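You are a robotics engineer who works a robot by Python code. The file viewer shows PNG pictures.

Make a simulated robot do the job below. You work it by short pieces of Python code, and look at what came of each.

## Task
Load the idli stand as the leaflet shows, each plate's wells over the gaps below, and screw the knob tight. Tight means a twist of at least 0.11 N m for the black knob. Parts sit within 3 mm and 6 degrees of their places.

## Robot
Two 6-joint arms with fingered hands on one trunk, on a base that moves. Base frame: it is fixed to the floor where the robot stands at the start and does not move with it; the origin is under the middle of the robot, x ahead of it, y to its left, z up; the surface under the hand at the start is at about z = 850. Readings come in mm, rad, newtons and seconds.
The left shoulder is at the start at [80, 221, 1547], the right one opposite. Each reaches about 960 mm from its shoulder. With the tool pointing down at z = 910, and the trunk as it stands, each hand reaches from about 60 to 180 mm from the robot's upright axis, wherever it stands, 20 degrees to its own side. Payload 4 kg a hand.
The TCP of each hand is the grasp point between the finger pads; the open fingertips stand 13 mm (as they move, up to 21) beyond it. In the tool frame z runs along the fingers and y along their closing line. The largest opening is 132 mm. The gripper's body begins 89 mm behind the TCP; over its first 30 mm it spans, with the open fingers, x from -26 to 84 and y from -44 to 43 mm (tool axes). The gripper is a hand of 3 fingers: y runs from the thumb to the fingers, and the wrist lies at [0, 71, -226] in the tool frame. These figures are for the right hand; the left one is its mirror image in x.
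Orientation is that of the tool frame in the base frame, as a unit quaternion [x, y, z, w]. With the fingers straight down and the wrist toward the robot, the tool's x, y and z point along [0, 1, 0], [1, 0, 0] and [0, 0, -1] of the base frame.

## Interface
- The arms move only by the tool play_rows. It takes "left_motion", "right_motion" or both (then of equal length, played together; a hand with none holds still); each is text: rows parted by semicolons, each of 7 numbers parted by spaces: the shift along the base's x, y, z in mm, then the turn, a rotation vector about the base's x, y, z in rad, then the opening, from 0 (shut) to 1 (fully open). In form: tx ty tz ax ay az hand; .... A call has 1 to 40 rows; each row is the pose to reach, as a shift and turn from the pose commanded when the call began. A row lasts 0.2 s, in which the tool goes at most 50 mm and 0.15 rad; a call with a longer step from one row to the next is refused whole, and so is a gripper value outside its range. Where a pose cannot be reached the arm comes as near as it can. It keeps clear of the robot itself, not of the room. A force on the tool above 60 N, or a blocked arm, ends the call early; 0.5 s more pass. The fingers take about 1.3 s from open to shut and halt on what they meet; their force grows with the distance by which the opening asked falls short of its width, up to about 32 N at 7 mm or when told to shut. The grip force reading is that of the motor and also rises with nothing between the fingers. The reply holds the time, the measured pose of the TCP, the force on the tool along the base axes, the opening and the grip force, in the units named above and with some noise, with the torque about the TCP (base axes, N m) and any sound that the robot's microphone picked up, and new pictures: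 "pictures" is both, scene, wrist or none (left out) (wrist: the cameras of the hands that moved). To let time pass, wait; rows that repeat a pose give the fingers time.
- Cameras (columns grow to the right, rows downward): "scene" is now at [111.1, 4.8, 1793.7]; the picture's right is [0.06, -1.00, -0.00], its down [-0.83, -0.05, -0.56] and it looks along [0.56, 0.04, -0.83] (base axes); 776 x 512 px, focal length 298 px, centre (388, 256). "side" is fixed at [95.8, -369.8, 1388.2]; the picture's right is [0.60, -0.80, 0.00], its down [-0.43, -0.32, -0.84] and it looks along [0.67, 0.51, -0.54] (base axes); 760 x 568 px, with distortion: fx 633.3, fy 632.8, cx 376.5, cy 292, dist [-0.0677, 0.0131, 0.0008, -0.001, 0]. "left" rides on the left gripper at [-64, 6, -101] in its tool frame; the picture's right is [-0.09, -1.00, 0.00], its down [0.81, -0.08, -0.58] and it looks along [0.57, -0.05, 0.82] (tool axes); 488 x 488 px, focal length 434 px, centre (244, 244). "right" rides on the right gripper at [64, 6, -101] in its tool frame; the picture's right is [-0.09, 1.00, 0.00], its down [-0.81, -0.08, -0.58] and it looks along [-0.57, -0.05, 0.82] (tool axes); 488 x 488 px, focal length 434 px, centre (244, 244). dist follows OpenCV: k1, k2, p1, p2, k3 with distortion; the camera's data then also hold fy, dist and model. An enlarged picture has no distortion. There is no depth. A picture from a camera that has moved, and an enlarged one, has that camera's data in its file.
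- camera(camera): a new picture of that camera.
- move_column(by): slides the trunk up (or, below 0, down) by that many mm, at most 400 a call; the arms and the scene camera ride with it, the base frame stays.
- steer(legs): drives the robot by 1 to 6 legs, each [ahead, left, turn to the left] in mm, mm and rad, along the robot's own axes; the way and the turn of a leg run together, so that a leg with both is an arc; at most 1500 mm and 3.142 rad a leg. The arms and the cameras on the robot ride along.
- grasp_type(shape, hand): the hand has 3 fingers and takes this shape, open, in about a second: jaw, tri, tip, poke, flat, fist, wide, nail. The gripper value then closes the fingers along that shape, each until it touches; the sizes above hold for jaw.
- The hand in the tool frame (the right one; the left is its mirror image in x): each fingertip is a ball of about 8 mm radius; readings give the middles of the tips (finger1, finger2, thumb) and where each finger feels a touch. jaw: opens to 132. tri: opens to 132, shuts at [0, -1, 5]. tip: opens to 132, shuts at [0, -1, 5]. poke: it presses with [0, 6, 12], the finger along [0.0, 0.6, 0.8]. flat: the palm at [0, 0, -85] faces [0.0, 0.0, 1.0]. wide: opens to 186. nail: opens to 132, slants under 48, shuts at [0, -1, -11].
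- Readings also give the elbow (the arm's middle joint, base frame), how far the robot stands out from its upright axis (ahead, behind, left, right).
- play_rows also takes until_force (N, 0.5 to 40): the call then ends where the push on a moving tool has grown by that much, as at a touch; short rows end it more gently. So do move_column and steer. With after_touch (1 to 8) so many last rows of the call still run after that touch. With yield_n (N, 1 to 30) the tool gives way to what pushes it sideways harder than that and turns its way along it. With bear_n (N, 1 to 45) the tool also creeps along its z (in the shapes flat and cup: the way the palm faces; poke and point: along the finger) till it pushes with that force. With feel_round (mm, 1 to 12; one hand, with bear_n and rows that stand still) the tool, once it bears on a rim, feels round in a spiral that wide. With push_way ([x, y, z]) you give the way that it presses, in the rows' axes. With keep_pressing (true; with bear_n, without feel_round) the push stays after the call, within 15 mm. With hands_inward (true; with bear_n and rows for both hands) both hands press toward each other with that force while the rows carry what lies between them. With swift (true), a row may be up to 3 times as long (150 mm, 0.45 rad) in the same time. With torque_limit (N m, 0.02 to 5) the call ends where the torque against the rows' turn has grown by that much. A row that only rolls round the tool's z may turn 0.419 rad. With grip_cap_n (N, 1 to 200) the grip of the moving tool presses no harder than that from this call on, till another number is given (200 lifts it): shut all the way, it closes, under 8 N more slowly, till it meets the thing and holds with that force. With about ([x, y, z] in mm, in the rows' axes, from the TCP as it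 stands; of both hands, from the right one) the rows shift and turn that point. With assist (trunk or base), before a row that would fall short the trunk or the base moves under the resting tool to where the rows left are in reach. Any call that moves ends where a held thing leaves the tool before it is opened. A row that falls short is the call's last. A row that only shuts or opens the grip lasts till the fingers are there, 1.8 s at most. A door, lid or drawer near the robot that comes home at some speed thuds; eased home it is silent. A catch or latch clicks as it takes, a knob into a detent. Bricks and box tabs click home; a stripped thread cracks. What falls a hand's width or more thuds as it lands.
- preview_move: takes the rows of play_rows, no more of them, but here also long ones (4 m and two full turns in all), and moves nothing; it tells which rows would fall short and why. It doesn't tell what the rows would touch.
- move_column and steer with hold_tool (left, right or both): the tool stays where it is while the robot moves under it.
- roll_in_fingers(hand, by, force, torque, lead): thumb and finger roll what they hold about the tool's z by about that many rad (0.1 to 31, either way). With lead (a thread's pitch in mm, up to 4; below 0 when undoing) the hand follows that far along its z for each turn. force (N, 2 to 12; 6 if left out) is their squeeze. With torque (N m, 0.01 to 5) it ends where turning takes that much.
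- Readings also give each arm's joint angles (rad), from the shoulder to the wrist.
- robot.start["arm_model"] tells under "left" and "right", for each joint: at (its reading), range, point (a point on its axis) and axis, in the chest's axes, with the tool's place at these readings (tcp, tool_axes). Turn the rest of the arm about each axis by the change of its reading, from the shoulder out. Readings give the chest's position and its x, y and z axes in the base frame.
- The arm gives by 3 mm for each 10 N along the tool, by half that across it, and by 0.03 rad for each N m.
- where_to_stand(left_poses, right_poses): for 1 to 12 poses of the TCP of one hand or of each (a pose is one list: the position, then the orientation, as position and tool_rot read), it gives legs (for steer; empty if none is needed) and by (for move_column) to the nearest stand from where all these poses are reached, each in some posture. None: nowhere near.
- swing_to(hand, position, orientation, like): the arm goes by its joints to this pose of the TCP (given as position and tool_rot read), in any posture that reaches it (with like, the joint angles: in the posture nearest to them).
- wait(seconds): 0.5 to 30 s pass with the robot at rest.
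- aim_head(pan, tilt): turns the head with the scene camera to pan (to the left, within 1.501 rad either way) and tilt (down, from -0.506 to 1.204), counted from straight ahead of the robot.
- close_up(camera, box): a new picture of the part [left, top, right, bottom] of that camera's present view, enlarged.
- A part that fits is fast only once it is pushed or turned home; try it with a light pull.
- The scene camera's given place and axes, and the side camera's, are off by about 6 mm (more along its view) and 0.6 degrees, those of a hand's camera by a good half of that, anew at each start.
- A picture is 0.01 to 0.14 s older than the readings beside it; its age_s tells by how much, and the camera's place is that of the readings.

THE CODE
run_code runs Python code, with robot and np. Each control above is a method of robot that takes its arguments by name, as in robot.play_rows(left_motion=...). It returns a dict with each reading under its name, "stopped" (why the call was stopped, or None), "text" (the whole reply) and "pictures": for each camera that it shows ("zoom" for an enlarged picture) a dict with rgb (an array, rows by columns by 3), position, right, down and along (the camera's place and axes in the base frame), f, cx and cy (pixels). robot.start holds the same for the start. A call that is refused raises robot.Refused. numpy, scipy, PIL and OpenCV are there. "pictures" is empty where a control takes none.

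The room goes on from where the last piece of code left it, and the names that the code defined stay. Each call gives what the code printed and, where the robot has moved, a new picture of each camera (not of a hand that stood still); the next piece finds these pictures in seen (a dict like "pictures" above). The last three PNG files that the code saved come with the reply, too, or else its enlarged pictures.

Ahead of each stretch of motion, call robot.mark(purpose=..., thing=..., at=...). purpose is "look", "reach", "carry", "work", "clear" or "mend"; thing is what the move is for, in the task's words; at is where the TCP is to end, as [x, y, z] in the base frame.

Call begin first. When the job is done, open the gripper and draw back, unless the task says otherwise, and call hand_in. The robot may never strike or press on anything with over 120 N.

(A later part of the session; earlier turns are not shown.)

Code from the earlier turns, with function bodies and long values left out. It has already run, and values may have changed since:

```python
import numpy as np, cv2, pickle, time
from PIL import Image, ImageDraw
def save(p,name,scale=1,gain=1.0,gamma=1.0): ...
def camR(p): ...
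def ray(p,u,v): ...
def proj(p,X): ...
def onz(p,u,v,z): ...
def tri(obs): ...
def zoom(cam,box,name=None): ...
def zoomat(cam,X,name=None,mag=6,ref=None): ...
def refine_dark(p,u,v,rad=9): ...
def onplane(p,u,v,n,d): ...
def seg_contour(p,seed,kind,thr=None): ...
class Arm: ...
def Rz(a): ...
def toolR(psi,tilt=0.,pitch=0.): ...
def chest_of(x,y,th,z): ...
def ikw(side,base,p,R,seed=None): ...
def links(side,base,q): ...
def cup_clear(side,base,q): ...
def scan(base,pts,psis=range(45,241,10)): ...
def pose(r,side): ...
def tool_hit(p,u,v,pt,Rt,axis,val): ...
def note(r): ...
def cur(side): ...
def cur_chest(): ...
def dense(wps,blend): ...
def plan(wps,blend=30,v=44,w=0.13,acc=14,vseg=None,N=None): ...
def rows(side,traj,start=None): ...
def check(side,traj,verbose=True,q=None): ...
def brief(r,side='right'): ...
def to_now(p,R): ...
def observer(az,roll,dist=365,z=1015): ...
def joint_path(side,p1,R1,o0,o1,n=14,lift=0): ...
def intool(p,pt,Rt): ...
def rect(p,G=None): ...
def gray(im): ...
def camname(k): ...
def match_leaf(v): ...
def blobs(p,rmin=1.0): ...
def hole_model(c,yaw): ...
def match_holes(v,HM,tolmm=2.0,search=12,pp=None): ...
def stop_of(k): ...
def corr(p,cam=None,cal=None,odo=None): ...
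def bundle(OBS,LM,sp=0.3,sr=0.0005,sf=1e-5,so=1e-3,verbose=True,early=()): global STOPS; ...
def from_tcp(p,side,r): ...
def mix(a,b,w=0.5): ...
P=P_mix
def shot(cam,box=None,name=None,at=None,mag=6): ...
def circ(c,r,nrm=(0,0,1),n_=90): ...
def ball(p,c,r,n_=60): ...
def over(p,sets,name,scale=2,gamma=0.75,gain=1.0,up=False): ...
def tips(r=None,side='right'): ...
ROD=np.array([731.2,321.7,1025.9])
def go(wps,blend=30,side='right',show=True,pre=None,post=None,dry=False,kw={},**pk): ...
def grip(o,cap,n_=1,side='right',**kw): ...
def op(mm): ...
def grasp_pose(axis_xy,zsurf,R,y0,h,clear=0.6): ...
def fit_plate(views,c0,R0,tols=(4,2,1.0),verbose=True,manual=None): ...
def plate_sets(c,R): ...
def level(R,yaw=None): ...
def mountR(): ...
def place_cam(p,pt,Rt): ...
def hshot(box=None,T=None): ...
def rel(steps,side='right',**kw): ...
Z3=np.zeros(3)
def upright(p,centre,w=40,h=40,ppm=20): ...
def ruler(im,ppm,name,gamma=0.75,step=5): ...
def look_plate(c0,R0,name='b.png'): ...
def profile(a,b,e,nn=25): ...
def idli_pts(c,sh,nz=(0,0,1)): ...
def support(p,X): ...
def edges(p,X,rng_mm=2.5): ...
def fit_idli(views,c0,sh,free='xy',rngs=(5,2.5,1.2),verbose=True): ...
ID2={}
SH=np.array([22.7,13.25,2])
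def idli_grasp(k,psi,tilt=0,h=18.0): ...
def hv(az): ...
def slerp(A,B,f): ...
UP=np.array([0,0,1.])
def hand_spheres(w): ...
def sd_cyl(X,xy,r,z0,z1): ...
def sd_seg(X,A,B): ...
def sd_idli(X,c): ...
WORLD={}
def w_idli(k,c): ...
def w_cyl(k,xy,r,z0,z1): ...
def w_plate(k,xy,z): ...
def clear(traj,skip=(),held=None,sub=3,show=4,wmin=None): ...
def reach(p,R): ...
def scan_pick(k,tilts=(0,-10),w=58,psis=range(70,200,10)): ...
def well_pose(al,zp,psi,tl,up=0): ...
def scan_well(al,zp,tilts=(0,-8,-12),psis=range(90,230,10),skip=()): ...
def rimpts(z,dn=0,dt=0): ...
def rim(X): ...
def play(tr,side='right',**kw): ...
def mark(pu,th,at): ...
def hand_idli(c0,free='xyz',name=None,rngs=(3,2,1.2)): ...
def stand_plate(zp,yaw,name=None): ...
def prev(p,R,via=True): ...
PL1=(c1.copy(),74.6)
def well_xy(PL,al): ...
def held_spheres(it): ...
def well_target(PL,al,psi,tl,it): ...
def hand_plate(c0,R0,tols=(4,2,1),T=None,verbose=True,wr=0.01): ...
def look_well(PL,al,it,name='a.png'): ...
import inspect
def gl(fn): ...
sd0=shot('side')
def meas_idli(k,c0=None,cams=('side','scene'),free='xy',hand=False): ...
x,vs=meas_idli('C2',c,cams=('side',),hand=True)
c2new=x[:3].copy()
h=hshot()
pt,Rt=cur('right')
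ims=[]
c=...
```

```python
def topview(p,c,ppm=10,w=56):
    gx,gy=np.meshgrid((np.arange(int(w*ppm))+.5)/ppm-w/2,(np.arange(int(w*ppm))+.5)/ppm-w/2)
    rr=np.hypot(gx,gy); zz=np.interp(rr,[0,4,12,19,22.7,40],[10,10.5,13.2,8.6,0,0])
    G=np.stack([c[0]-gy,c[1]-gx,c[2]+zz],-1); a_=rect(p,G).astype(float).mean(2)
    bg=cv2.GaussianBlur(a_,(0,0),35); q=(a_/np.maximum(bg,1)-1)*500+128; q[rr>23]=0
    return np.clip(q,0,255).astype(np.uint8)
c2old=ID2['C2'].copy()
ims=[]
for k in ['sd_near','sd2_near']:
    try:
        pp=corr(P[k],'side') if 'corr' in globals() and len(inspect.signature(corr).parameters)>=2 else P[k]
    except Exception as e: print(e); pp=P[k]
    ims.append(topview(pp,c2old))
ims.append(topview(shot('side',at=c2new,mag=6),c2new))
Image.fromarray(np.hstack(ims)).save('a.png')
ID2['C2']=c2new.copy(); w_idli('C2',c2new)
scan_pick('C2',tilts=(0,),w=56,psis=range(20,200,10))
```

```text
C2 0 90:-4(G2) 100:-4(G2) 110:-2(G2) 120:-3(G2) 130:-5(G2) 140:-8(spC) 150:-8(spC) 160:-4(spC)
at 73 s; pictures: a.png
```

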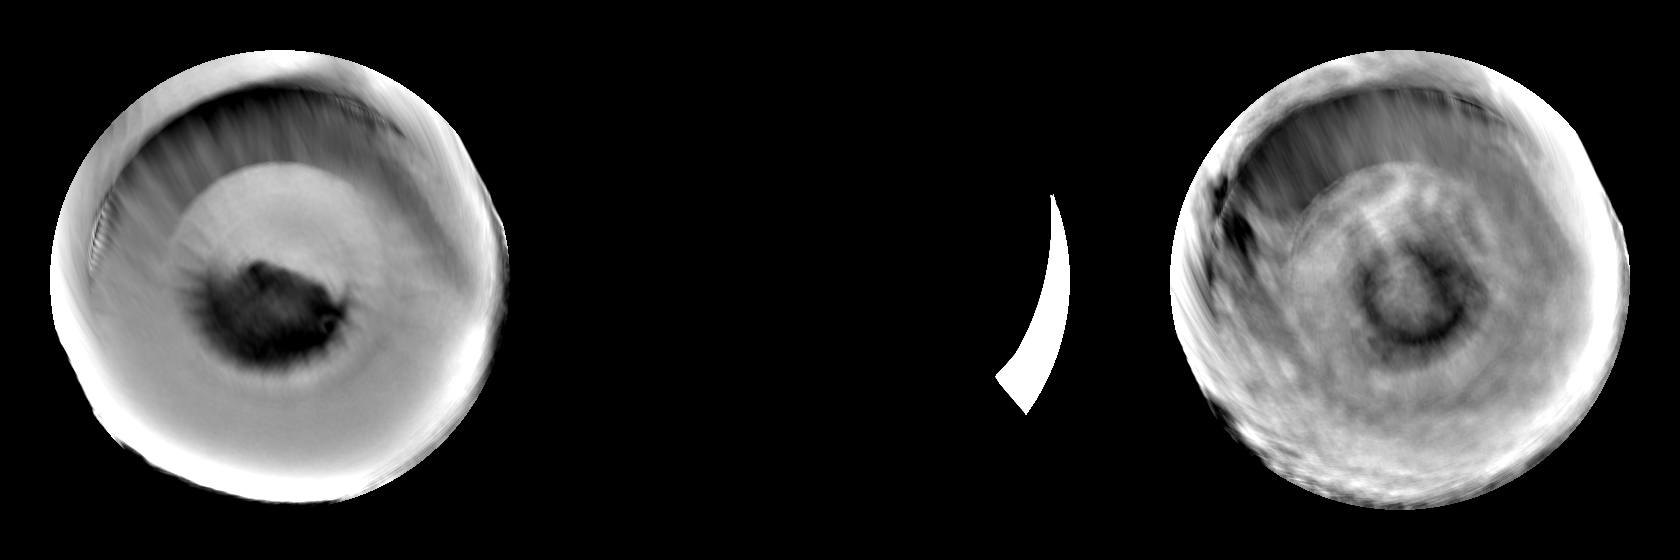

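```python
for tl in (0,-5,-10,5):
  for psi in list(range(30,100,10))+[200,210,220,230]:
    p,R=idli_grasp('C2',psi,tl,18.3); m,q=reach(p,R); m2,q2=reach(p+UP*50,R)
    o=clear([(p+UP*60,R,op(56)),(p,R,op(56))],skip=('C2','floor'),sub=6,show=0)
    print(tl,psi,'%.2f %.2f'%(m,m2),q,[(round(a[0],1),a[1],a[2]) for a in o[:2]])
print(robot.start['arm_model']['right'] if 0 else [j['range'] for j in robot.start['arm_model']['right']['joints']] if 'joints' in robot.start['arm_model']['right'] else robot.start['arm_model']['right'].keys())
```

```text
0 30 -1.00 -1.00 [ 0.16 -0.06  0.    1.73 -0.42 -2.01 -0.69] [(np.float64(14.6), 'spC', 'thtip'), (np.float64(19.7), 'p2', 'thtip')]
0 40 -1.00 -1.00 [ 0.14 -0.07  0.    1.74 -0.51 -2.01 -0.85] [(np.float64(19.1), 'p2', 'thtip'), (np.float64(19.9), 'p3', 'thtip')]
0 50 -1.00 -1.00 [ 0.11 -0.1   0.    1.75 -0.57 -2.01 -1.  ] [(np.float64(13.7), 'p3', 'thtip'), (np.float64(14.1), 'G2', 'f1tip')]
0 60 0.00 -1.00 [ 0.09 -0.12  0.    1.78 -0.63 -2.01 -1.14] [(np.float64(8.0), 'G2', 'f1tip'), (np.float64(8.4), 'p3', 'thnail')]
0 70 0.09 -1.00 [ 0.07 -0.15  0.    1.8  -0.67 -1.91 -1.28] [(np.float64(2.3), 'G2', 'f1tip'), (np.float64(4.6), 'p3', 'thnail')]
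0 80 0.20 0.09 [ 0.06 -0.18  0.    1.83 -0.69 -1.81 -1.41] [(np.float64(-2.0), 'G2', 'f1tip'), (np.float64(4.4), 'p3', 'thnail')]
0 90 0.31 0.20 [ 0.05 -0.21  0.    1.86 -0.7  -1.7  -1.53] [(np.float64(-4.1), 'G2', 'f1tip'), (np.float64(6.7), 'p3', 'thnail')]
0 200 0.57 0.43 [ 0.41 -0.37  0.    1.99  0.43 -1.05  2.44] [(np.float64(-3.1), 'spC', 'f2tip'), (np.float64(19.5), 'p2', 'f1tip')]
0 210 0.60 0.45 [ 0.45 -0.35  0.    1.97  0.53 -1.15  2.23] [(np.float64(3.1), 'spC', 'f2tip'), (np.float64(15.4), 'p3', 'f1tip')]
0 220 0.61 0.47 [ 0.48 -0.33  0.    1.95  0.61 -1.27  2.05] [(np.float64(9.5), 'spC', 'f2tip'), (np.float64(10.3), 'p3', 'f1tip')]
0 230 0.62 0.49 [ 0.5  -0.3   0.    1.93  0.66 -1.39  1.89] [(np.float64(6.0), 'p3', 'f1nail'), (np.float64(15.8), 'spC', 'f2tip')]
-5 30 -1.00 -1.00 [ 0.11 -0.08  0.    1.75 -0.46 -2.01 -0.62] [(np.float64(14.5), 'spC', 'thtip'), (np.float64(19.7), 'p2', 'thtip')]
-5 40 -1.00 -1.00 [ 0.09 -0.11  0.    1.76 -0.54 -2.01 -0.78] [(np.float64(19.1), 'p2', 'thtip'), (np.float64(19.9), 'p3', 'thtip')]
-5 50 -1.00 -1.00 [ 0.07 -0.14  0.    1.79 -0.6  -2.01 -0.93] [(np.float64(13.8), 'p3', 'thtip'), (np.float64(14.1), 'G2', 'f1tip')]
-5 60 0.04 -1.00 [ 0.06 -0.17  0.    1.81 -0.65 -1.96 -1.07] [(np.float64(7.6), 'G2', 'f1tip'), (np.float64(7.8), 'p3', 'thnail')]
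-5 70 0.15 0.03 [ 0.05 -0.2   0.    1.84 -0.68 -1.86 -1.2 ] [(np.float64(1.6), 'G2', 'f1tip'), (np.float64(4.4), 'p3', 'thnail')]
-5 80 0.26 0.15 [ 0.04 -0.23  0.    1.87 -0.7  -1.75 -1.33] [(np.float64(-2.8), 'G2', 'f1tip'), (np.float64(4.4), 'p3', 'thtip')]
-5 90 0.38 0.27 [ 0.05 -0.27  0.    1.9  -0.7  -1.63 -1.46] [(np.float64(-4.9), 'G2', 'f1tip'), (np.float64(7.0), 'p3', 'thtip')]
-5 200 0.60 0.46 [ 0.48 -0.34  0.    1.96  0.52 -1.13  2.4 ] [(np.float64(-3.0), 'spC', 'f2tip'), (np.float64(18.7), 'p2', 'f1tip')]
-5 210 0.63 0.48 [ 0.5  -0.31  0.    1.94  0.6  -1.24  2.23] [(np.float64(3.2), 'spC', 'f2tip'), (np.float64(15.2), 'p3', 'f1tip')]
-5 220 0.65 0.51 [ 0.52 -0.28  0.    1.91  0.65 -1.36  2.07] [(np.float64(9.5), 'spC', 'f2tip'), (np.float64(9.9), 'p3', 'f1tip')]
-5 230 0.53 0.42 [ 0.53 -0.25  0.    1.89  0.68 -1.47  1.93] [(np.float64(6.3), 'p3', 'f1tip'), (np.float64(15.9), 'spC', 'f2tip')]
-10 30 -1.00 -1.00 [ 0.06 -0.11  0.    1.76 -0.5  -2.01 -0.54] [(np.float64(14.5), 'spC', 'thtip'), (np.float64(19.7), 'p2', 'thtip')]
-10 40 -1.00 -1.00 [ 0.04 -0.14  0.    1.78 -0.57 -2.01 -0.7 ] [(np.float64(19.1), 'p2', 'thtip'), (np.float64(20.0), 'p3', 'thtip')]
-10 50 -1.00 -1.00 [ 0.03 -0.17  0.    1.81 -0.63 -2.01 -0.84] [(np.float64(13.4), 'p3', 'thnail'), (np.float64(13.9), 'G2', 'f1tip')]
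-10 60 0.08 -1.00 [ 0.02 -0.21  0.    1.84 -0.67 -1.92 -0.98] [(np.float64(7.2), 'G2', 'f1tip'), (np.float64(7.3), 'p3', 'thnail')]
-10 70 0.20 0.09 [ 0.02 -0.25  0.    1.88 -0.7  -1.81 -1.12] [(np.float64(1.1), 'G2', 'f1tip'), (np.float64(4.3), 'p3', 'thnail')]
-10 80 0.32 0.21 [ 0.02 -0.28  0.    1.91 -0.72 -1.69 -1.25] [(np.float64(-3.6), 'G2', 'f1tip'), (np.float64(4.4), 'p3', 'thtip')]
-10 90 0.45 0.34 [ 0.04 -0.32  0.    1.94 -0.71 -1.56 -1.39] [(np.float64(-5.7), 'G2', 'f1tip'), (np.float64(7.0), 'p3', 'thtip')]
-10 200 0.62 0.50 [ 0.54 -0.31  0.    1.93  0.6  -1.21  2.39] [(np.float64(-2.6), 'spC', 'f2tip'), (np.float64(17.9), 'p2', 'f1tip')]
-10 210 0.67 0.52 [ 0.55 -0.27  0.    1.9   0.65 -1.32  2.23] [(np.float64(3.4), 'spC', 'f2tip'), (np.float64(15.1), 'p3', 'f1tip')]
-10 220 0.57 0.46 [ 0.55 -0.23  0.    1.87  0.69 -1.44  2.09] [(np.float64(9.7), 'p3', 'f1tip'), (np.float64(9.7), 'spC', 'f2tip')]
-10 230 0.46 0.35 [ 0.55 -0.2   0.    1.83  0.71 -1.55  1.97] [(np.float64(5.9), 'p3', 'f1tip'), (np.float64(16.0), 'spC', 'f2tip')]
5 30 -1.00 -1.00 [ 0.21 -0.03  0.    1.7  -0.39 -2.01 -0.76] [(np.float64(14.6), 'spC', 'thtip'), (np.float64(19.6), 'p2', 'thtip')]
5 40 -1.00 -1.00 [ 0.18 -0.04  0.    1.7  -0.48 -2.01 -0.92] [(np.float64(19.2), 'p2', 'thtip'), (np.float64(19.8), 'p3', 'thtip')]
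5 50 -1.00 -1.00 [ 0.15 -0.06  0.    1.71 -0.55 -2.01 -1.07] [(np.float64(13.7), 'p3', 'thtip'), (np.float64(14.2), 'G2', 'f1tip')]
5 60 -1.00 -1.00 [ 0.12 -0.08  0.    1.73 -0.61 -2.01 -1.21] [(np.float64(8.1), 'G2', 'f1tip'), (np.float64(8.4), 'p3', 'thtip')]
5 70 0.05 -1.00 [ 0.1  -0.1   0.    1.75 -0.65 -1.96 -1.35] [(np.float64(2.8), 'G2', 'f1tip'), (np.float64(4.8), 'p3', 'thnail')]
5 80 0.14 0.03 [ 0.08 -0.13  0.    1.78 -0.68 -1.87 -1.47] [(np.float64(-1.3), 'G2', 'f1tip'), (np.float64(4.4), 'p3', 'thtip')]
5 90 0.24 0.13 [ 0.06 -0.16  0.    1.81 -0.7  -1.76 -1.6 ] [(np.float64(-3.3), 'G2', 'f1tip'), (np.float64(6.2), 'p3', 'thnail')]
5 200 0.51 0.42 [ 0.34 -0.4   0.    2.    0.33 -0.97  2.49] [(np.float64(-3.0), 'spC', 'f2tip'), (np.float64(20.4), 'p2', 'f1tip')]
5 210 0.57 0.42 [ 0.39 -0.39  0.    1.99  0.46 -1.06  2.24] [(np.float64(3.2), 'spC', 'f2tip'), (np.float64(15.8), 'p3', 'f1tip')]
5 220 0.58 0.44 [ 0.44 -0.37  0.    1.98  0.56 -1.17  2.04] [(np.float64(9.6), 'spC', 'f2tip'), (np.float64(10.0), 'p3', 'f1nail')]
5 230 0.60 0.46 [ 0.47 -0.35  0.    1.96  0.63 -1.3   1.86] [(np.float64(5.8), 'p3', 'f1nail'), (np.float64(15.9), 'spC', 'f2tip')]
dict_keys(['at', 'range', 'point', 'axis', 'slides', 'tcp', 'tool_axes'])
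at 73 s; pictures: none, as the robot has not moved
```

```python
ID2['C1']=np.array([708.6,-24.4,866.15]); w_idli('C1',ID2['C1'])
scan_pick('C1',tilts=(0,-4,-8),w=55,psis=range(70,150,5))
scan_pick('C4',tilts=(0,-5,-10),w=56,psis=range(60,170,10))
for al in (74.6,164.6,254.6): scan_well(al,888.3,tilts=(4,0,-4,-8,-10),psis=range(100,230,10),skip=('P1',))
```

```text
C1 0 100:-0(G1) 105:1(G1) 110:2(G1) 115:3(stackA) 120:-0(stackA) 125:-3(stackA) 130:-5(stackA) 135:-7(stackA) 140:-8(stackA) 145:-9(stackA)
C1 -4 95:0(G1) 100:1(G1) 105:1(G1) 110:2(G1) 115:4(G1) 120:1(stackA) 125:-2(stackA) 130:-4(stackA) 135:-6(stackA) 140:-8(stackA) 145:-8(stackA)
C1 -8 90:1(G1) 95:1(G1) 100:1(G1) 105:2(G1) 110:3(G1) 115:5(G1) 120:2(stackA) 125:-1(stackA) 130:-3(stackA) 135:-5(stackA) 140:-7(stackA) 145:-8(stackA)
C4 0 110:-2(rim) 120:-2(rim) 130:-1(rim) 140:0(stackA) 150:-4(stackA) 160:-6(stackA)
C4 -5 100:3(rim) 110:-2(rim) 120:-3(rim) 130:-1(rim) 140:-2(stackA) 150:-6(stackA) 160:-7(stackA)
C4 -10 80:6(R4) 90:5(R4) 100:3(rim) 110:-2(rim) 120:-3(rim) 130:-0(rim) 140:-3(stackA) 150:-7(stackA) 160:-8(stackA)
74.6 4 190:5(rod-cam) 200:10(P1hub-f1tip) 210:4(P1hub-f1tip)
74.6 0 140:3(rod-bracket) 180:4(rod-cam) 190:11(rod-cam) 200:10(P1hub-f1tip) 210:4(P1hub-f1tip)
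74.6 -4 170:0(rod-bracket) 180:8(rod-body) 190:6(rod-body) 200:3(rod-body) 210:2(rod-body)
74.6 -8 170:1(rod-bracket)
74.6 -10 
164.6 4 190:3(P1hub-thtip) 200:8(rod-strap) 210:9(rod-strap) 220:11(rod-strap)
164.6 0 130:0(rod-body) 200:1(rod-body) 210:2(rod-strap) 220:3(rod-strap)
164.6 -4 120:8(rod-strap) 130:8(rod-body) 140:3(P1hub-thtip)
164.6 -8 120:15(P1hub-thtip) 130:9(P1hub-thtip) 140:3(P1hub-thtip)
164.6 -10 120:15(P1hub-thtip) 130:9(P1hub-thtip) 140:3(P1hub-thtip)
254.6 4 120:2(rod-body) 130:3(rod-body) 140:6(rod-body) 150:4(rod-box)
254.6 0 120:5(P1hub-f2tip) 130:11(P1hub-f2tip) 140:14(rod-box) 150:8(rod-box) 160:4(rod-box) 170:1(rod-box) 180:2(rod-box) 190:4(rod-strap) 200:3(rod-strap) 210:2(rod-strap)
254.6 -4 120:5(P1hub-f2tip) 130:11(P1hub-f2tip) 140:17(P1hub-f2tip) 150:14(rod-box) 160:11(rod-box) 170:9(rod-box) 180:9(rod-box) 190:10(I1a-thtip) 200:7(I1a-thtip) 210:5(I1a-thtip)
254.6 -8 120:5(P1hub-f2tip) 130:11(P1hub-f2tip) 140:17(P1hub-f2tip) 150:21(rod-box) 160:19(rod-box) 170:18(rod-box) 180:14(I1a-thtip) 190:10(I1a-thtip) 200:7(I1a-thtip) 210:5(I1a-thtip)
254.6 -10 120:5(P1hub-f2tip) 130:11(P1hub-f2tip) 140:17(P1hub-f2tip) 150:23(P1hub-f2tip) 160:23(rod-box) 170:20(I1a-thtip) 180:14(I1a-thtip) 190:10(I1a-thtip) 200:7(I1a-thtip) 210:5(I1a-thtip)
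at 73 s; pictures: none, as the robot has not moved
```

```python
pt,Rt=cur('right')
Gp,GR=idli_grasp('C2',64,-6,18.3)
wps=[(pt,Rt,op(56)),(pt+UP*30,slerp(Rt,GR,0.05),op(56)),(Gp+UP*32,GR,op(56)),(Gp,GR,op(56))]
tr=plan(wps,blend=[10,10],vseg=[20,30,14],w=0.14)
for p,R,o in tr: print(p,round(np.rad2deg(np.arctan2(R[1,1],R[0,1])),1))
clear(tr,skip=('floor',),show=6)
check('right',tr); print(robot.preview_move(right_motion=rows('right',tr))['text'][:400])
```

```text
[681.7  -88.4  884.22] 118.9
[681.23 -88.79 900.34] 116.8
[678.74 -90.88 904.7 ] 113.4
[675.25 -93.81 906.21] 109.0
[671.03 -97.35 906.46] 103.8
[ 666.8  -100.9   906.65] 98.7
[ 662.57 -104.45  906.83] 93.5
[ 658.34 -108.    907.01] 88.3
[ 654.1  -111.55  907.2 ] 83.1
[ 649.87 -115.1   907.38] 78.0
[ 645.64 -118.65  907.55] 72.8
[ 642.16 -121.57  906.79] 68.5
[ 640.09 -123.3   904.93] 66.0
[ 638.44 -124.69  897.34] 64.0
[ 638.44 -124.69  884.03] 64.0
[ 638.44 -124.69  875.87] 64.0
   clear: G2-f1tip 5.0 @15.0; p3-thnail 5.8 @15.0; C2-f1tip 6.4 @15.0; tall-f2 10.5 @0.0; C1-f2tip 14.2 @0.0; p2-thtip 26.9 @15.0
right 16 rows; max err 0.0 min margin 0.04 max dq 0.07 min elbow 1.81 end q [ 0.04 -0.17  0.    1.81 -0.67 -1.92 -1.1 ]
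every row is in reach
right fingertips at the last pose, as now bent (base frame): [[644.0, -87.0, 869.0], [666.0, -97.0, 872.0], [624.0, -157.0, 872.0]]
at 73 s; pictures: scene, side
```

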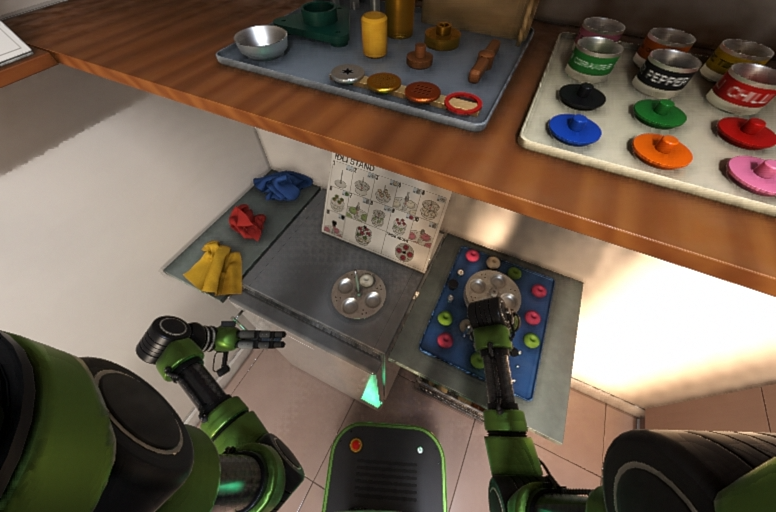

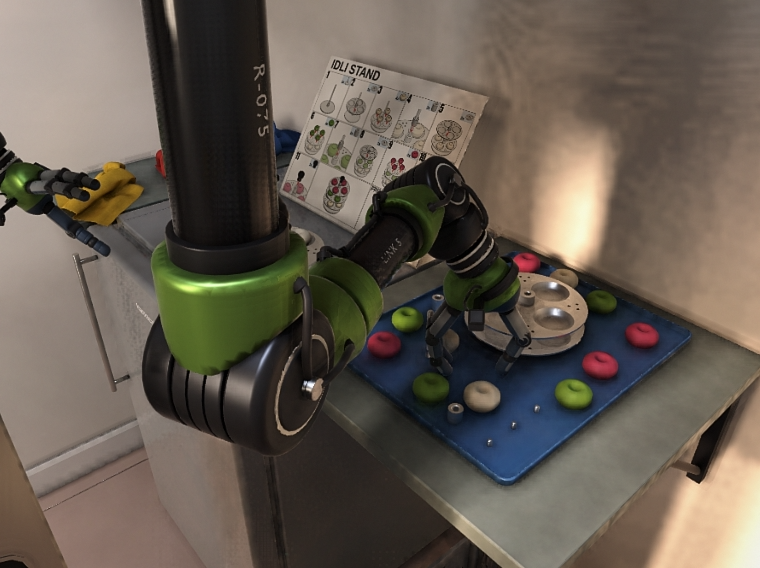

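```python
wps=[(pt,Rt,op(56)),(pt+UP*30,slerp(Rt,GR,0.05),op(56)),(Gp+UP*26,GR,op(56))]
tr=plan(wps,blend=[10],vseg=[22,30],w=0.145)
clear(tr,skip=('floor',),show=4)
mark('mend','cream idli',Gp)
r=play(tr)
x=hand_idli(ID2['C2'],'xy',name='a.png')
pt,Rt=cur('right'); print('to go',x[:3]-ID2['C2'],Gp-pt)
```

```text
clear: G2-f1nail 9.7 @0.0; tall-f2 10.5 @0.0; C1-f2tip 14.3 @0.0; C2-thnail 15.3 @7.3
right 13 rows; max err 0.0 min margin 0.03 max dq 0.08 min elbow 1.83 end q [ 0.04 -0.17  0.    1.89 -0.68 -1.98 -1.15]
t 76.0 stopped None | p [ 640.2 -122.6  901.9] F [0.3, 0.6, 0.0] T [-0.01, -0.02, 0.0] open 55.1 grip 0.0
   off [1.76 2.09 0.03] [-1.61 -3.74  5.15]
idli [ 639.89 -123.04  866.1 ]   inl 50 of 72 med 0.22
   idli in tool [ 3.97 -0.54 35.58]
to go [0.46 0.74 0.  ] [ -1.76  -2.09 -26.03]
at 76 s; pictures: scene, right, side, a.png
```

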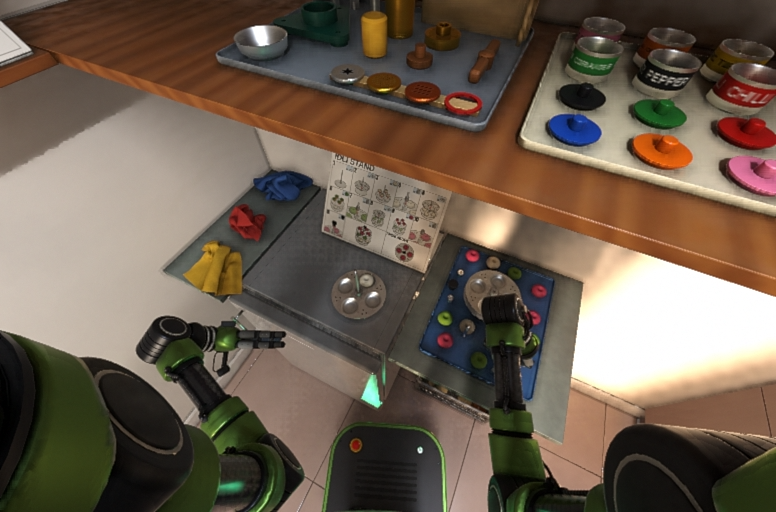

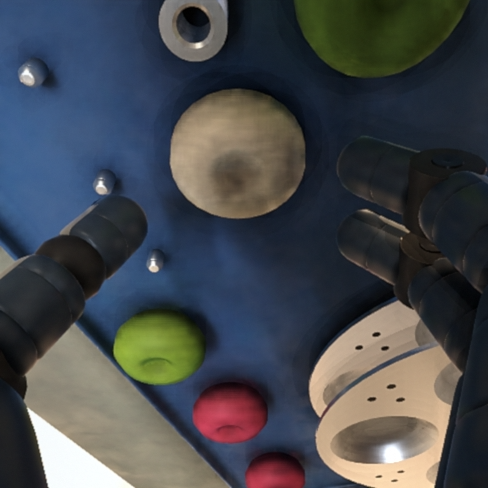

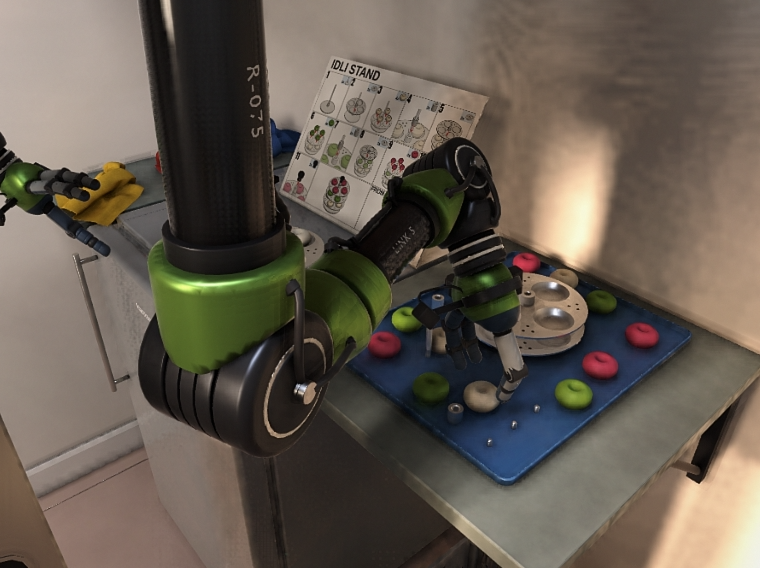

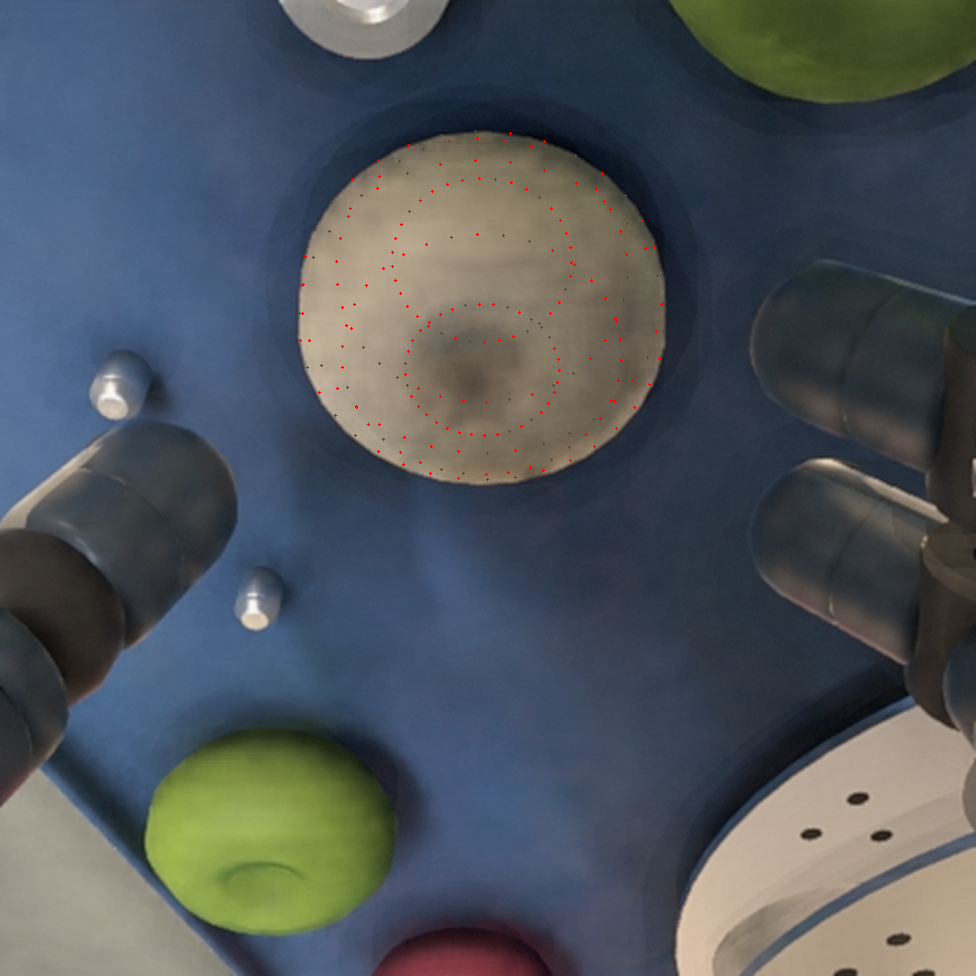

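```python
P['h_spC']=hshot([120,0,280,160])
sh=Gp-pt+np.r_[(x[:3]-ID2['C2'])[:2],0]
mark('reach','cream idli',Gp)
r=rel([(sh*[0.8,0.8,0.3],Z3,op(56)),(sh*[1,1,0.75],Z3,op(56)),(sh,Z3,op(56))])
x=hand_idli(x[:3],'xy')
pt,Rt=cur('right'); itc=Rt.T@(x[:3]-pt)
if abs(itc[0]-1.0)<2.5 and abs(itc[1]-1.25)<2.5:
    r=grip(0,3.5)
    x=hand_idli(x[:3],'xyz',name='a.png'); pt,Rt=cur('right'); it=Rt.T@(x[:3]-pt)
```

```text
t 77.1 stopped None | p [ 637.8 -124.3  876.4] F [-0.2, 0.0, -0.5] T [0.05, 0.01, 0.03] open 55.1 grip 0.0
idli [ 639.   -123.33  866.1 ]   inl 64 of 72 med 0.13
   idli in tool [ 0.46  1.39 10.31]
t 78.6 stopped None | p [ 637.8 -124.1  876.1] F [-0.1, -0.5, 0.6] T [0.03, -0.02, 0.01] open 37.0 grip 3.1
    left_mean force: [-0.02, 0.1, 0.1]
    right_mean force: [-0.25, 0.0, 0.37]
    right_touch: [[7.9, 22.7, 5.8], [-8.0, 21.3, 5.0], [0.5, -20.2, 5.1]]
   tips [[11.8, 26.9, 4.6], [-12.4, 27.6, 5.9], [0.4, -27.0, 4.0]]
idli [ 638.68 -123.2   867.28]   inl 56 of 72 med 0.08
   idli in tool [0.56 1.19 8.81]
at 79 s; pictures: scene, right, side, a.png
```

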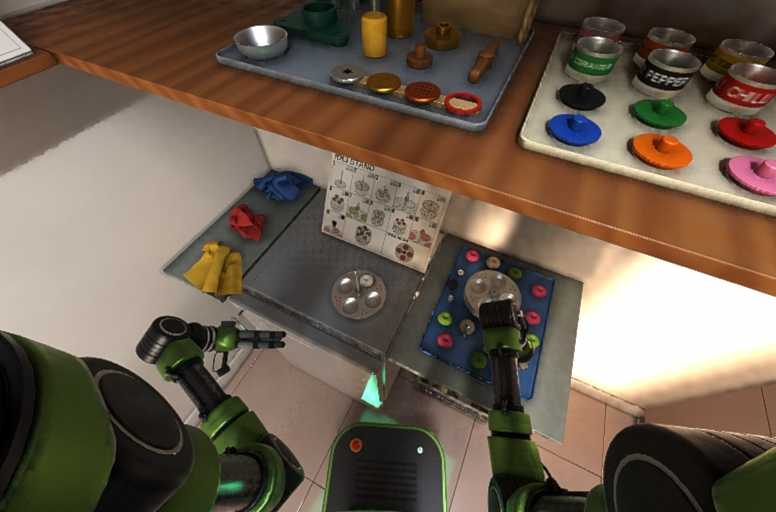

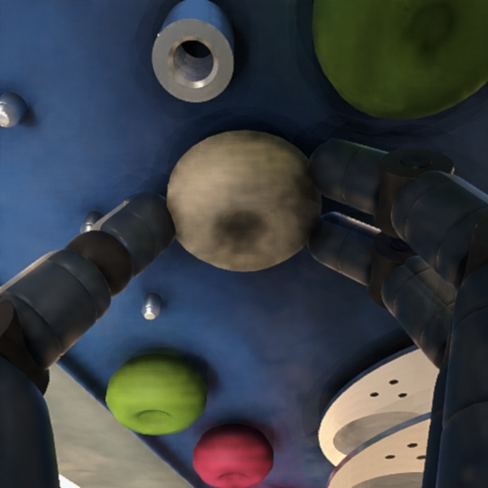

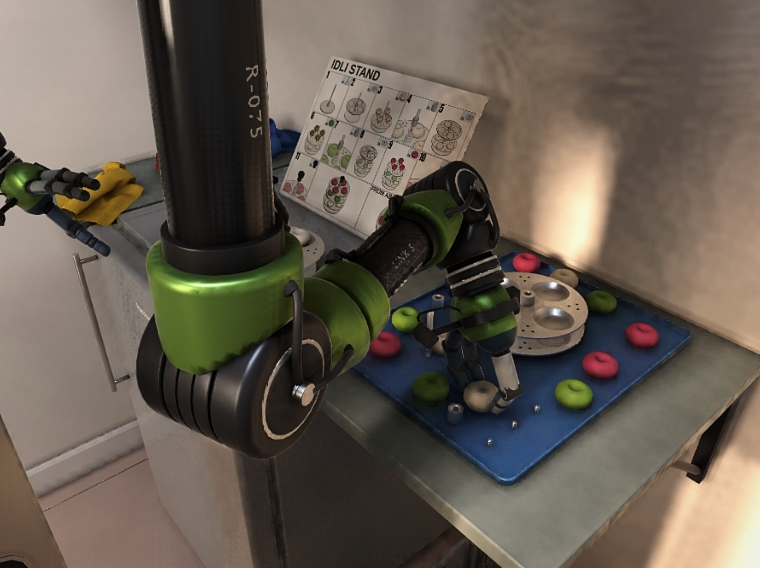

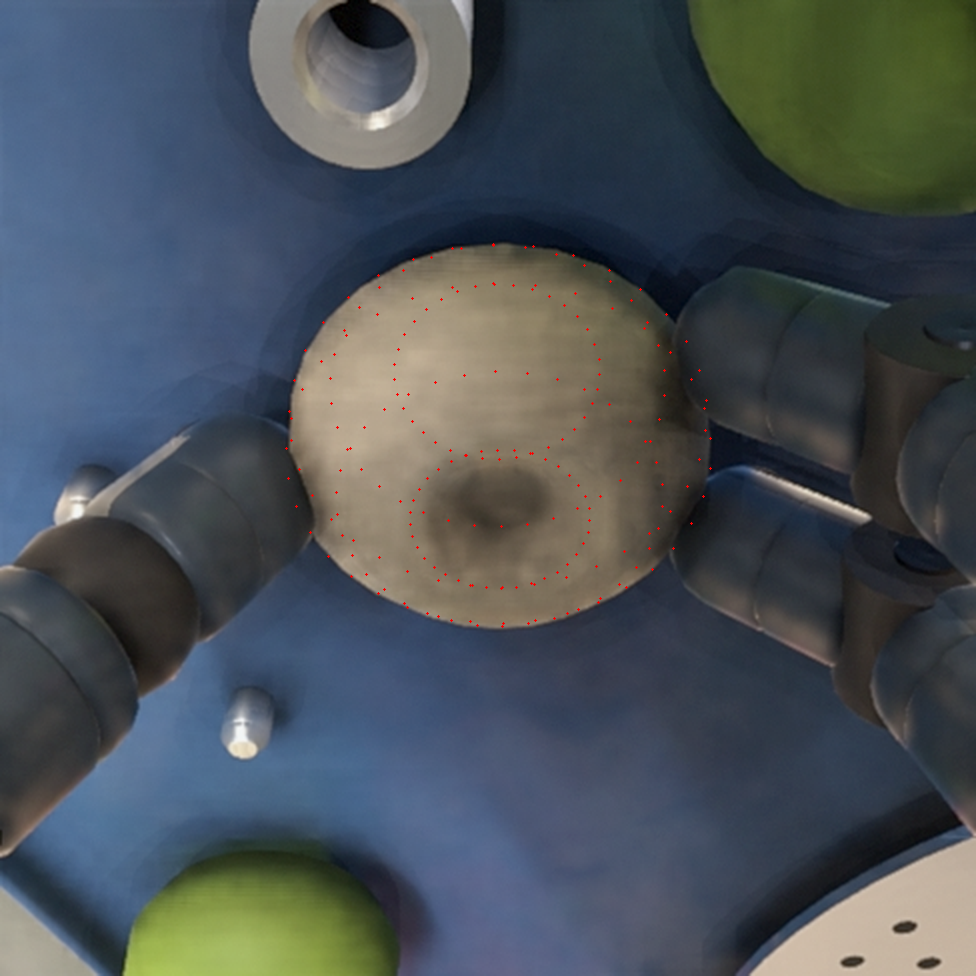

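```python
P['h_spC2']=hshot([120,0,280,160])
WORLD.pop('C2',None)
it=np.array([0.6,1.2,9.4])
pt,Rt=cur('right'); HS=held_spheres(it)
Tp,TR=well_target(PL1,74.6,188,-2,it); print(Tp)
res=[]
for az,rad,zz,ps in [(a_,b_,c_,d_) for a_ in (150,175,0,15) for b_ in (80,95) for c_ in (965,985) for d_ in (165,180)]:
    via=np.r_[ROD[:2],zz]+hv(az)*rad
    wps=[(pt,Rt,0),(pt+UP*30,toolR(68,-7),0),(np.array([pt[0]+5,pt[1]+60,965.]),toolR(92,-7),0),(via,toolR(ps,-2),0),(np.r_[Tp[:2],zz-5]+hv(90)*12,TR,0),(Tp+UP*25,TR,0),(Tp+UP*11,TR,0)]
    try: tr=plan(wps,blend=[15,(40,80),(80,40),(35,20),8],vseg=[30,44,44,40,26,14],w=0.14)
    except Exception as e: print(e); continue
    o=clear(tr[2:],skip=('floor','P1'),held=HS,show=0); ck=check('right',tr,verbose=False)
    res.append((round(o[0][0],1),o[0][1:],az,rad,zz,ps,len(tr),round(max(c_[0] for c_ in ck),1),round(min(c_[1] for c_ in ck),2)))
for a_ in sorted(res,key=lambda a:-a[0])[:20]: print(a_)
```

```text
[745.84 371.33 904.73]
(np.float64(11.6), ('rod', 'body', 19.0), 150, 95, 965, 165, 22, np.float64(0.0), np.float64(0.08))
(np.float64(11.6), ('rod', 'body', 20.0), 150, 95, 965, 180, 23, np.float64(0.0), np.float64(0.08))
(np.float64(11.6), ('rod', 'body', 20.0), 150, 95, 985, 165, 23, np.float64(0.0), np.float64(0.07))
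(np.float64(11.6), ('rod', 'body', 20.0), 150, 95, 985, 180, 23, np.float64(0.0), np.float64(0.08))
(np.float64(11.6), ('rod', 'body', 20.0), 175, 95, 965, 180, 23, np.float64(0.0), np.float64(0.08))
(np.float64(11.6), ('rod', 'body', 21.0), 175, 95, 985, 180, 24, np.float64(0.0), np.float64(0.08))
(np.float64(9.5), ('rod', 'f2', 12.0), 15, 95, 985, 180, 23, np.float64(0.0), np.float64(0.08))
(np.float64(8.7), ('rod', 'f1', 12.3), 15, 95, 965, 165, 23, np.float64(0.0), np.float64(0.08))
(np.float64(8.6), ('rod', 'f2', 12.3), 15, 95, 965, 180, 23, np.float64(0.0), np.float64(0.08))
(np.float64(8.2), ('rod', 'th', 13.0), 175, 95, 965, 165, 22, np.float64(0.0), np.float64(0.08))
(np.float64(7.9), ('rod', 'f1', 11.7), 15, 95, 985, 165, 23, np.float64(0.0), np.float64(0.08))
(np.float64(6.7), ('rod', 'th', 12.7), 175, 95, 985, 165, 22, np.float64(0.0), np.float64(0.08))
(np.float64(5.8), ('rod', 'f1', 13.7), 0, 95, 985, 165, 23, np.float64(0.0), np.float64(0.08))
(np.float64(5.7), ('rod', 'f1', 13.7), 0, 95, 965, 165, 22, np.float64(0.0), np.float64(0.08))
(np.float64(4.9), ('rod', 'th', 12.7), 150, 80, 965, 180, 22, np.float64(0.0), np.float64(0.08))
(np.float64(4.8), ('rod', 'th', 12.7), 150, 80, 985, 180, 23, np.float64(0.0), np.float64(0.08))
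(np.float64(4.3), ('rod', 'th', 12.0), 150, 80, 965, 165, 22, np.float64(0.0), np.float64(0.08))
(np.float64(4.0), ('rod', 'th', 14.0), 175, 80, 985, 180, 24, np.float64(0.0), np.float64(0.08))
(np.float64(3.5), ('rod', 'th', 12.3), 150, 80, 985, 165, 23, np.float64(0.0), np.float64(0.07))
(np.float64(2.6), ('rod', 'th', 13.7), 175, 80, 965, 180, 23, np.float64(0.0), np.float64(0.08))
at 79 s; pictures: 462_zoom.png
```

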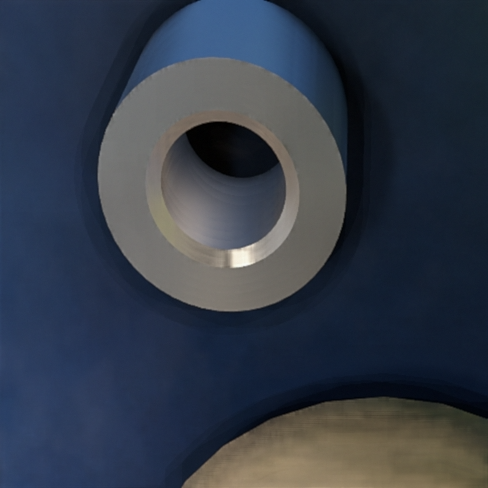

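```python
via=np.r_[ROD[:2],968]+hv(152)*112
wps=[(pt,Rt,0),(pt+UP*30,toolR(68,-7),0),(np.array([pt[0]-5,pt[1]+60,965.]),toolR(92,-7),0),(via,toolR(172,-2),0),(np.r_[Tp[:2],962]+hv(90)*14,TR,0),(Tp+UP*27,TR,0),(Tp+UP*11,TR,0)]
tr=plan(wps,blend=[15,(40,80),(80,45),(35,20),8],vseg=[30,44,44,38,24,14],w=0.14)
clear(tr[2:],skip=('floor','P1'),held=HS,show=5); clear(tr[2:-3],skip=('floor','P1'),held=HS,show=5); clear(tr[:3],skip=('floor',),held=HS)
mark('carry','cream idli',Tp)
r=play(tr)
it,w,d=look_well(PL1,74.6,it,'a.png')
```

```text
clear: rod-body 11.6 @19.0; P1hub-held 16.6 @19.0; I1a-held 25.8 @19.0; G2-held 27.9 @0.0; tall-held 33.1 @3.0
   clear: rod-cam 23.3 @16.0; G2-held 27.9 @0.0; tall-held 33.1 @3.0; spC-held 34.7 @0.0; P1hub-held 44.2 @16.0
   clear: spC-held 10.7 @0.0; G2-f1 15.0 @0.0; p3-held 27.1 @0.0; p2-held 42.3 @0.0
right 22 rows; max err 0.0 min margin 0.08 max dq 0.12 min elbow 1.03 end q [-0.75  0.52  0.    1.03 -0.51 -1.06 -2.21]
t 83.7 stopped None | p [746.1 370.3 916.2] F [1.1, -0.3, -0.8] T [-0.01, 0.02, -0.01] open 35.8 grip 3.6
    right_touch: [[8.2, 22.1, 6.1], [-8.2, 22.3, 6.2], [-0.4, -20.1, 5.1]]
   off [ 0.26 -1.03  0.47] [-3.54 -2.65 -2.39]
idli [744.89 371.55 904.22]   inl 49 of 72 med 0.20
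   idli in tool [-1.03  1.06 12.01]
plate c [731.34 323.05 889.41] normal(deg) [ 0. -0.] wells at 74.6 n [3, 0, 0, 0, 0] rms 0.01
   well - idli [ -0.19  -0.01 -14.82] tcp over plate 26.8
at 84 s; pictures: scene, right, side, a.png
```

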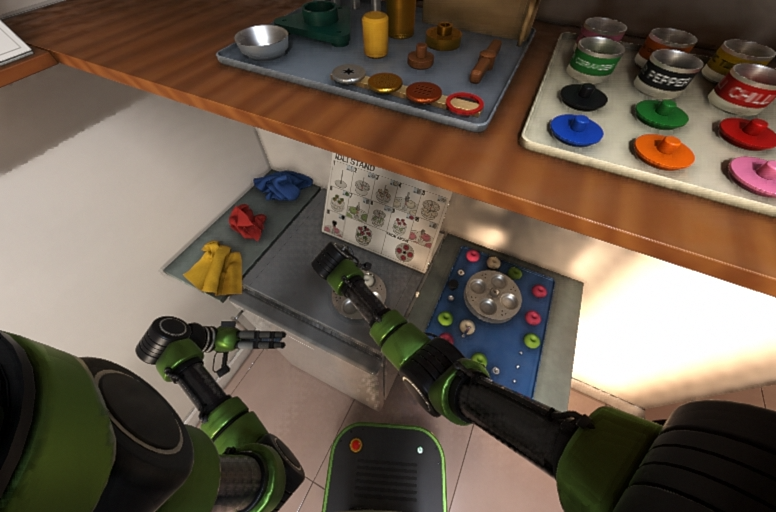

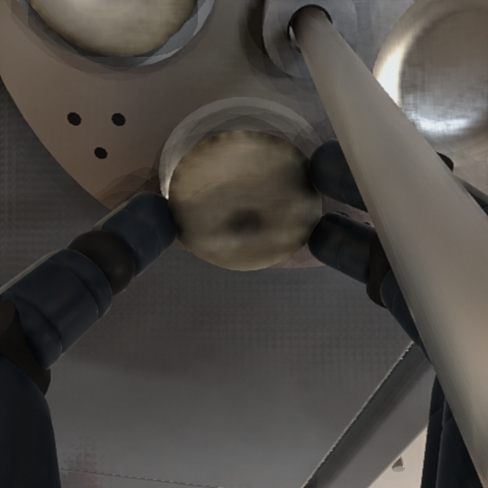

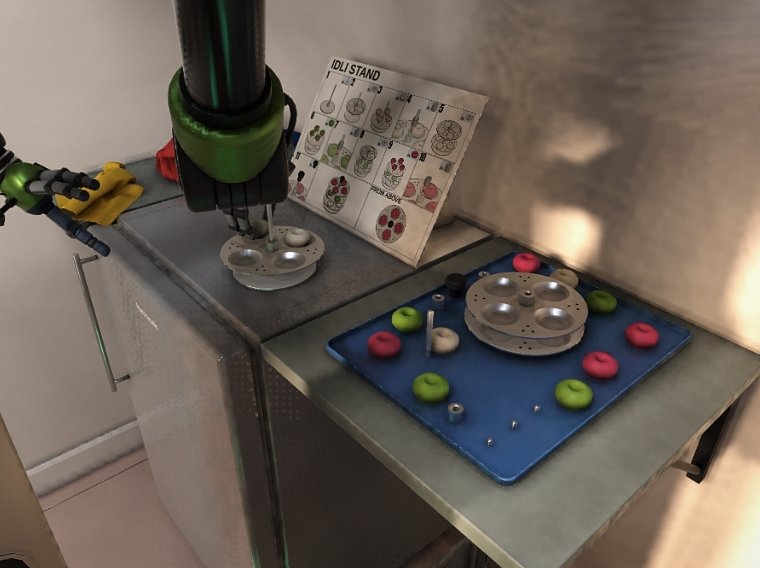

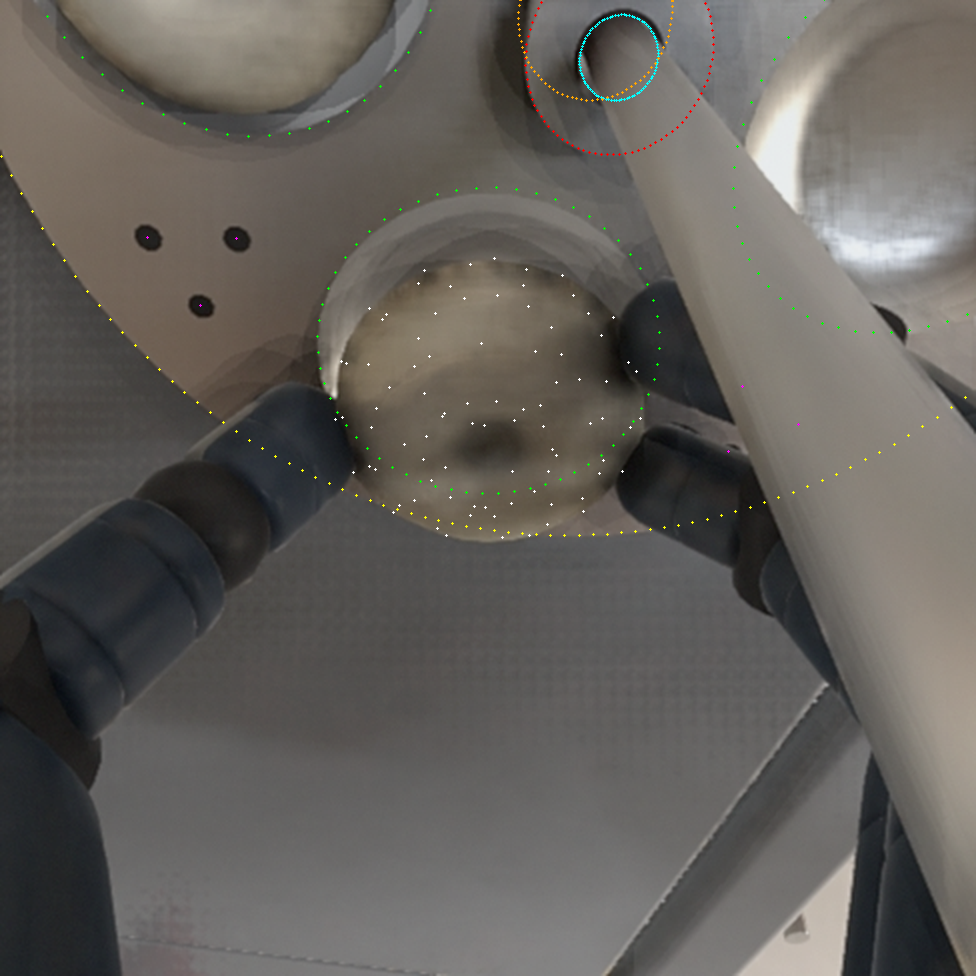

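```python
wc2=well_xy(PL1,74.6); pt,Rt=cur('right')
c0=pt+Rt@np.array([0.3,1.2,10.3])
vs=[shot('left',at=c0,mag=4.5),shot('side',at=c0,mag=8)]
x3=fit_idli(vs+[shot('right')],c0,SH,'tilt'); print('tilt',x3[:3]-wc2,x3[6:]/30*57.3)
nn=(x3[6]/30,x3[7]/30,1)
over(vs[0],plate_sets(PL1[0],Rz(np.deg2rad(PL1[1])))+[idli_pts(x3[:3],SH,nn)[::3]],'b.png',2,up=True)
over(vs[1],plate_sets(PL1[0],Rz(np.deg2rad(PL1[1])))+[idli_pts(x3[:3],SH,nn)[::3]],'c.png',1.3)
hz=hshot([60,40,420,400]); xh=fit_idli([hz],c0,SH,'tilt'); print(Rt.T@(xh[:3]-pt),xh[6:]/30*57.3)
```

```text
idli [745.05 369.9  904.93]  [-2.54  2.82] inl 107 of 216 med 0.24
tilt [ 0.36 -1.   16.6 ] [-2.54  2.82]
idli [744.81 371.01 905.23]  [-1.11  1.9 ] inl 51 of 72 med 0.13
[-0.54  1.2  10.99] [-1.11  1.9 ]
at 84 s; pictures: b.png, c.png
```

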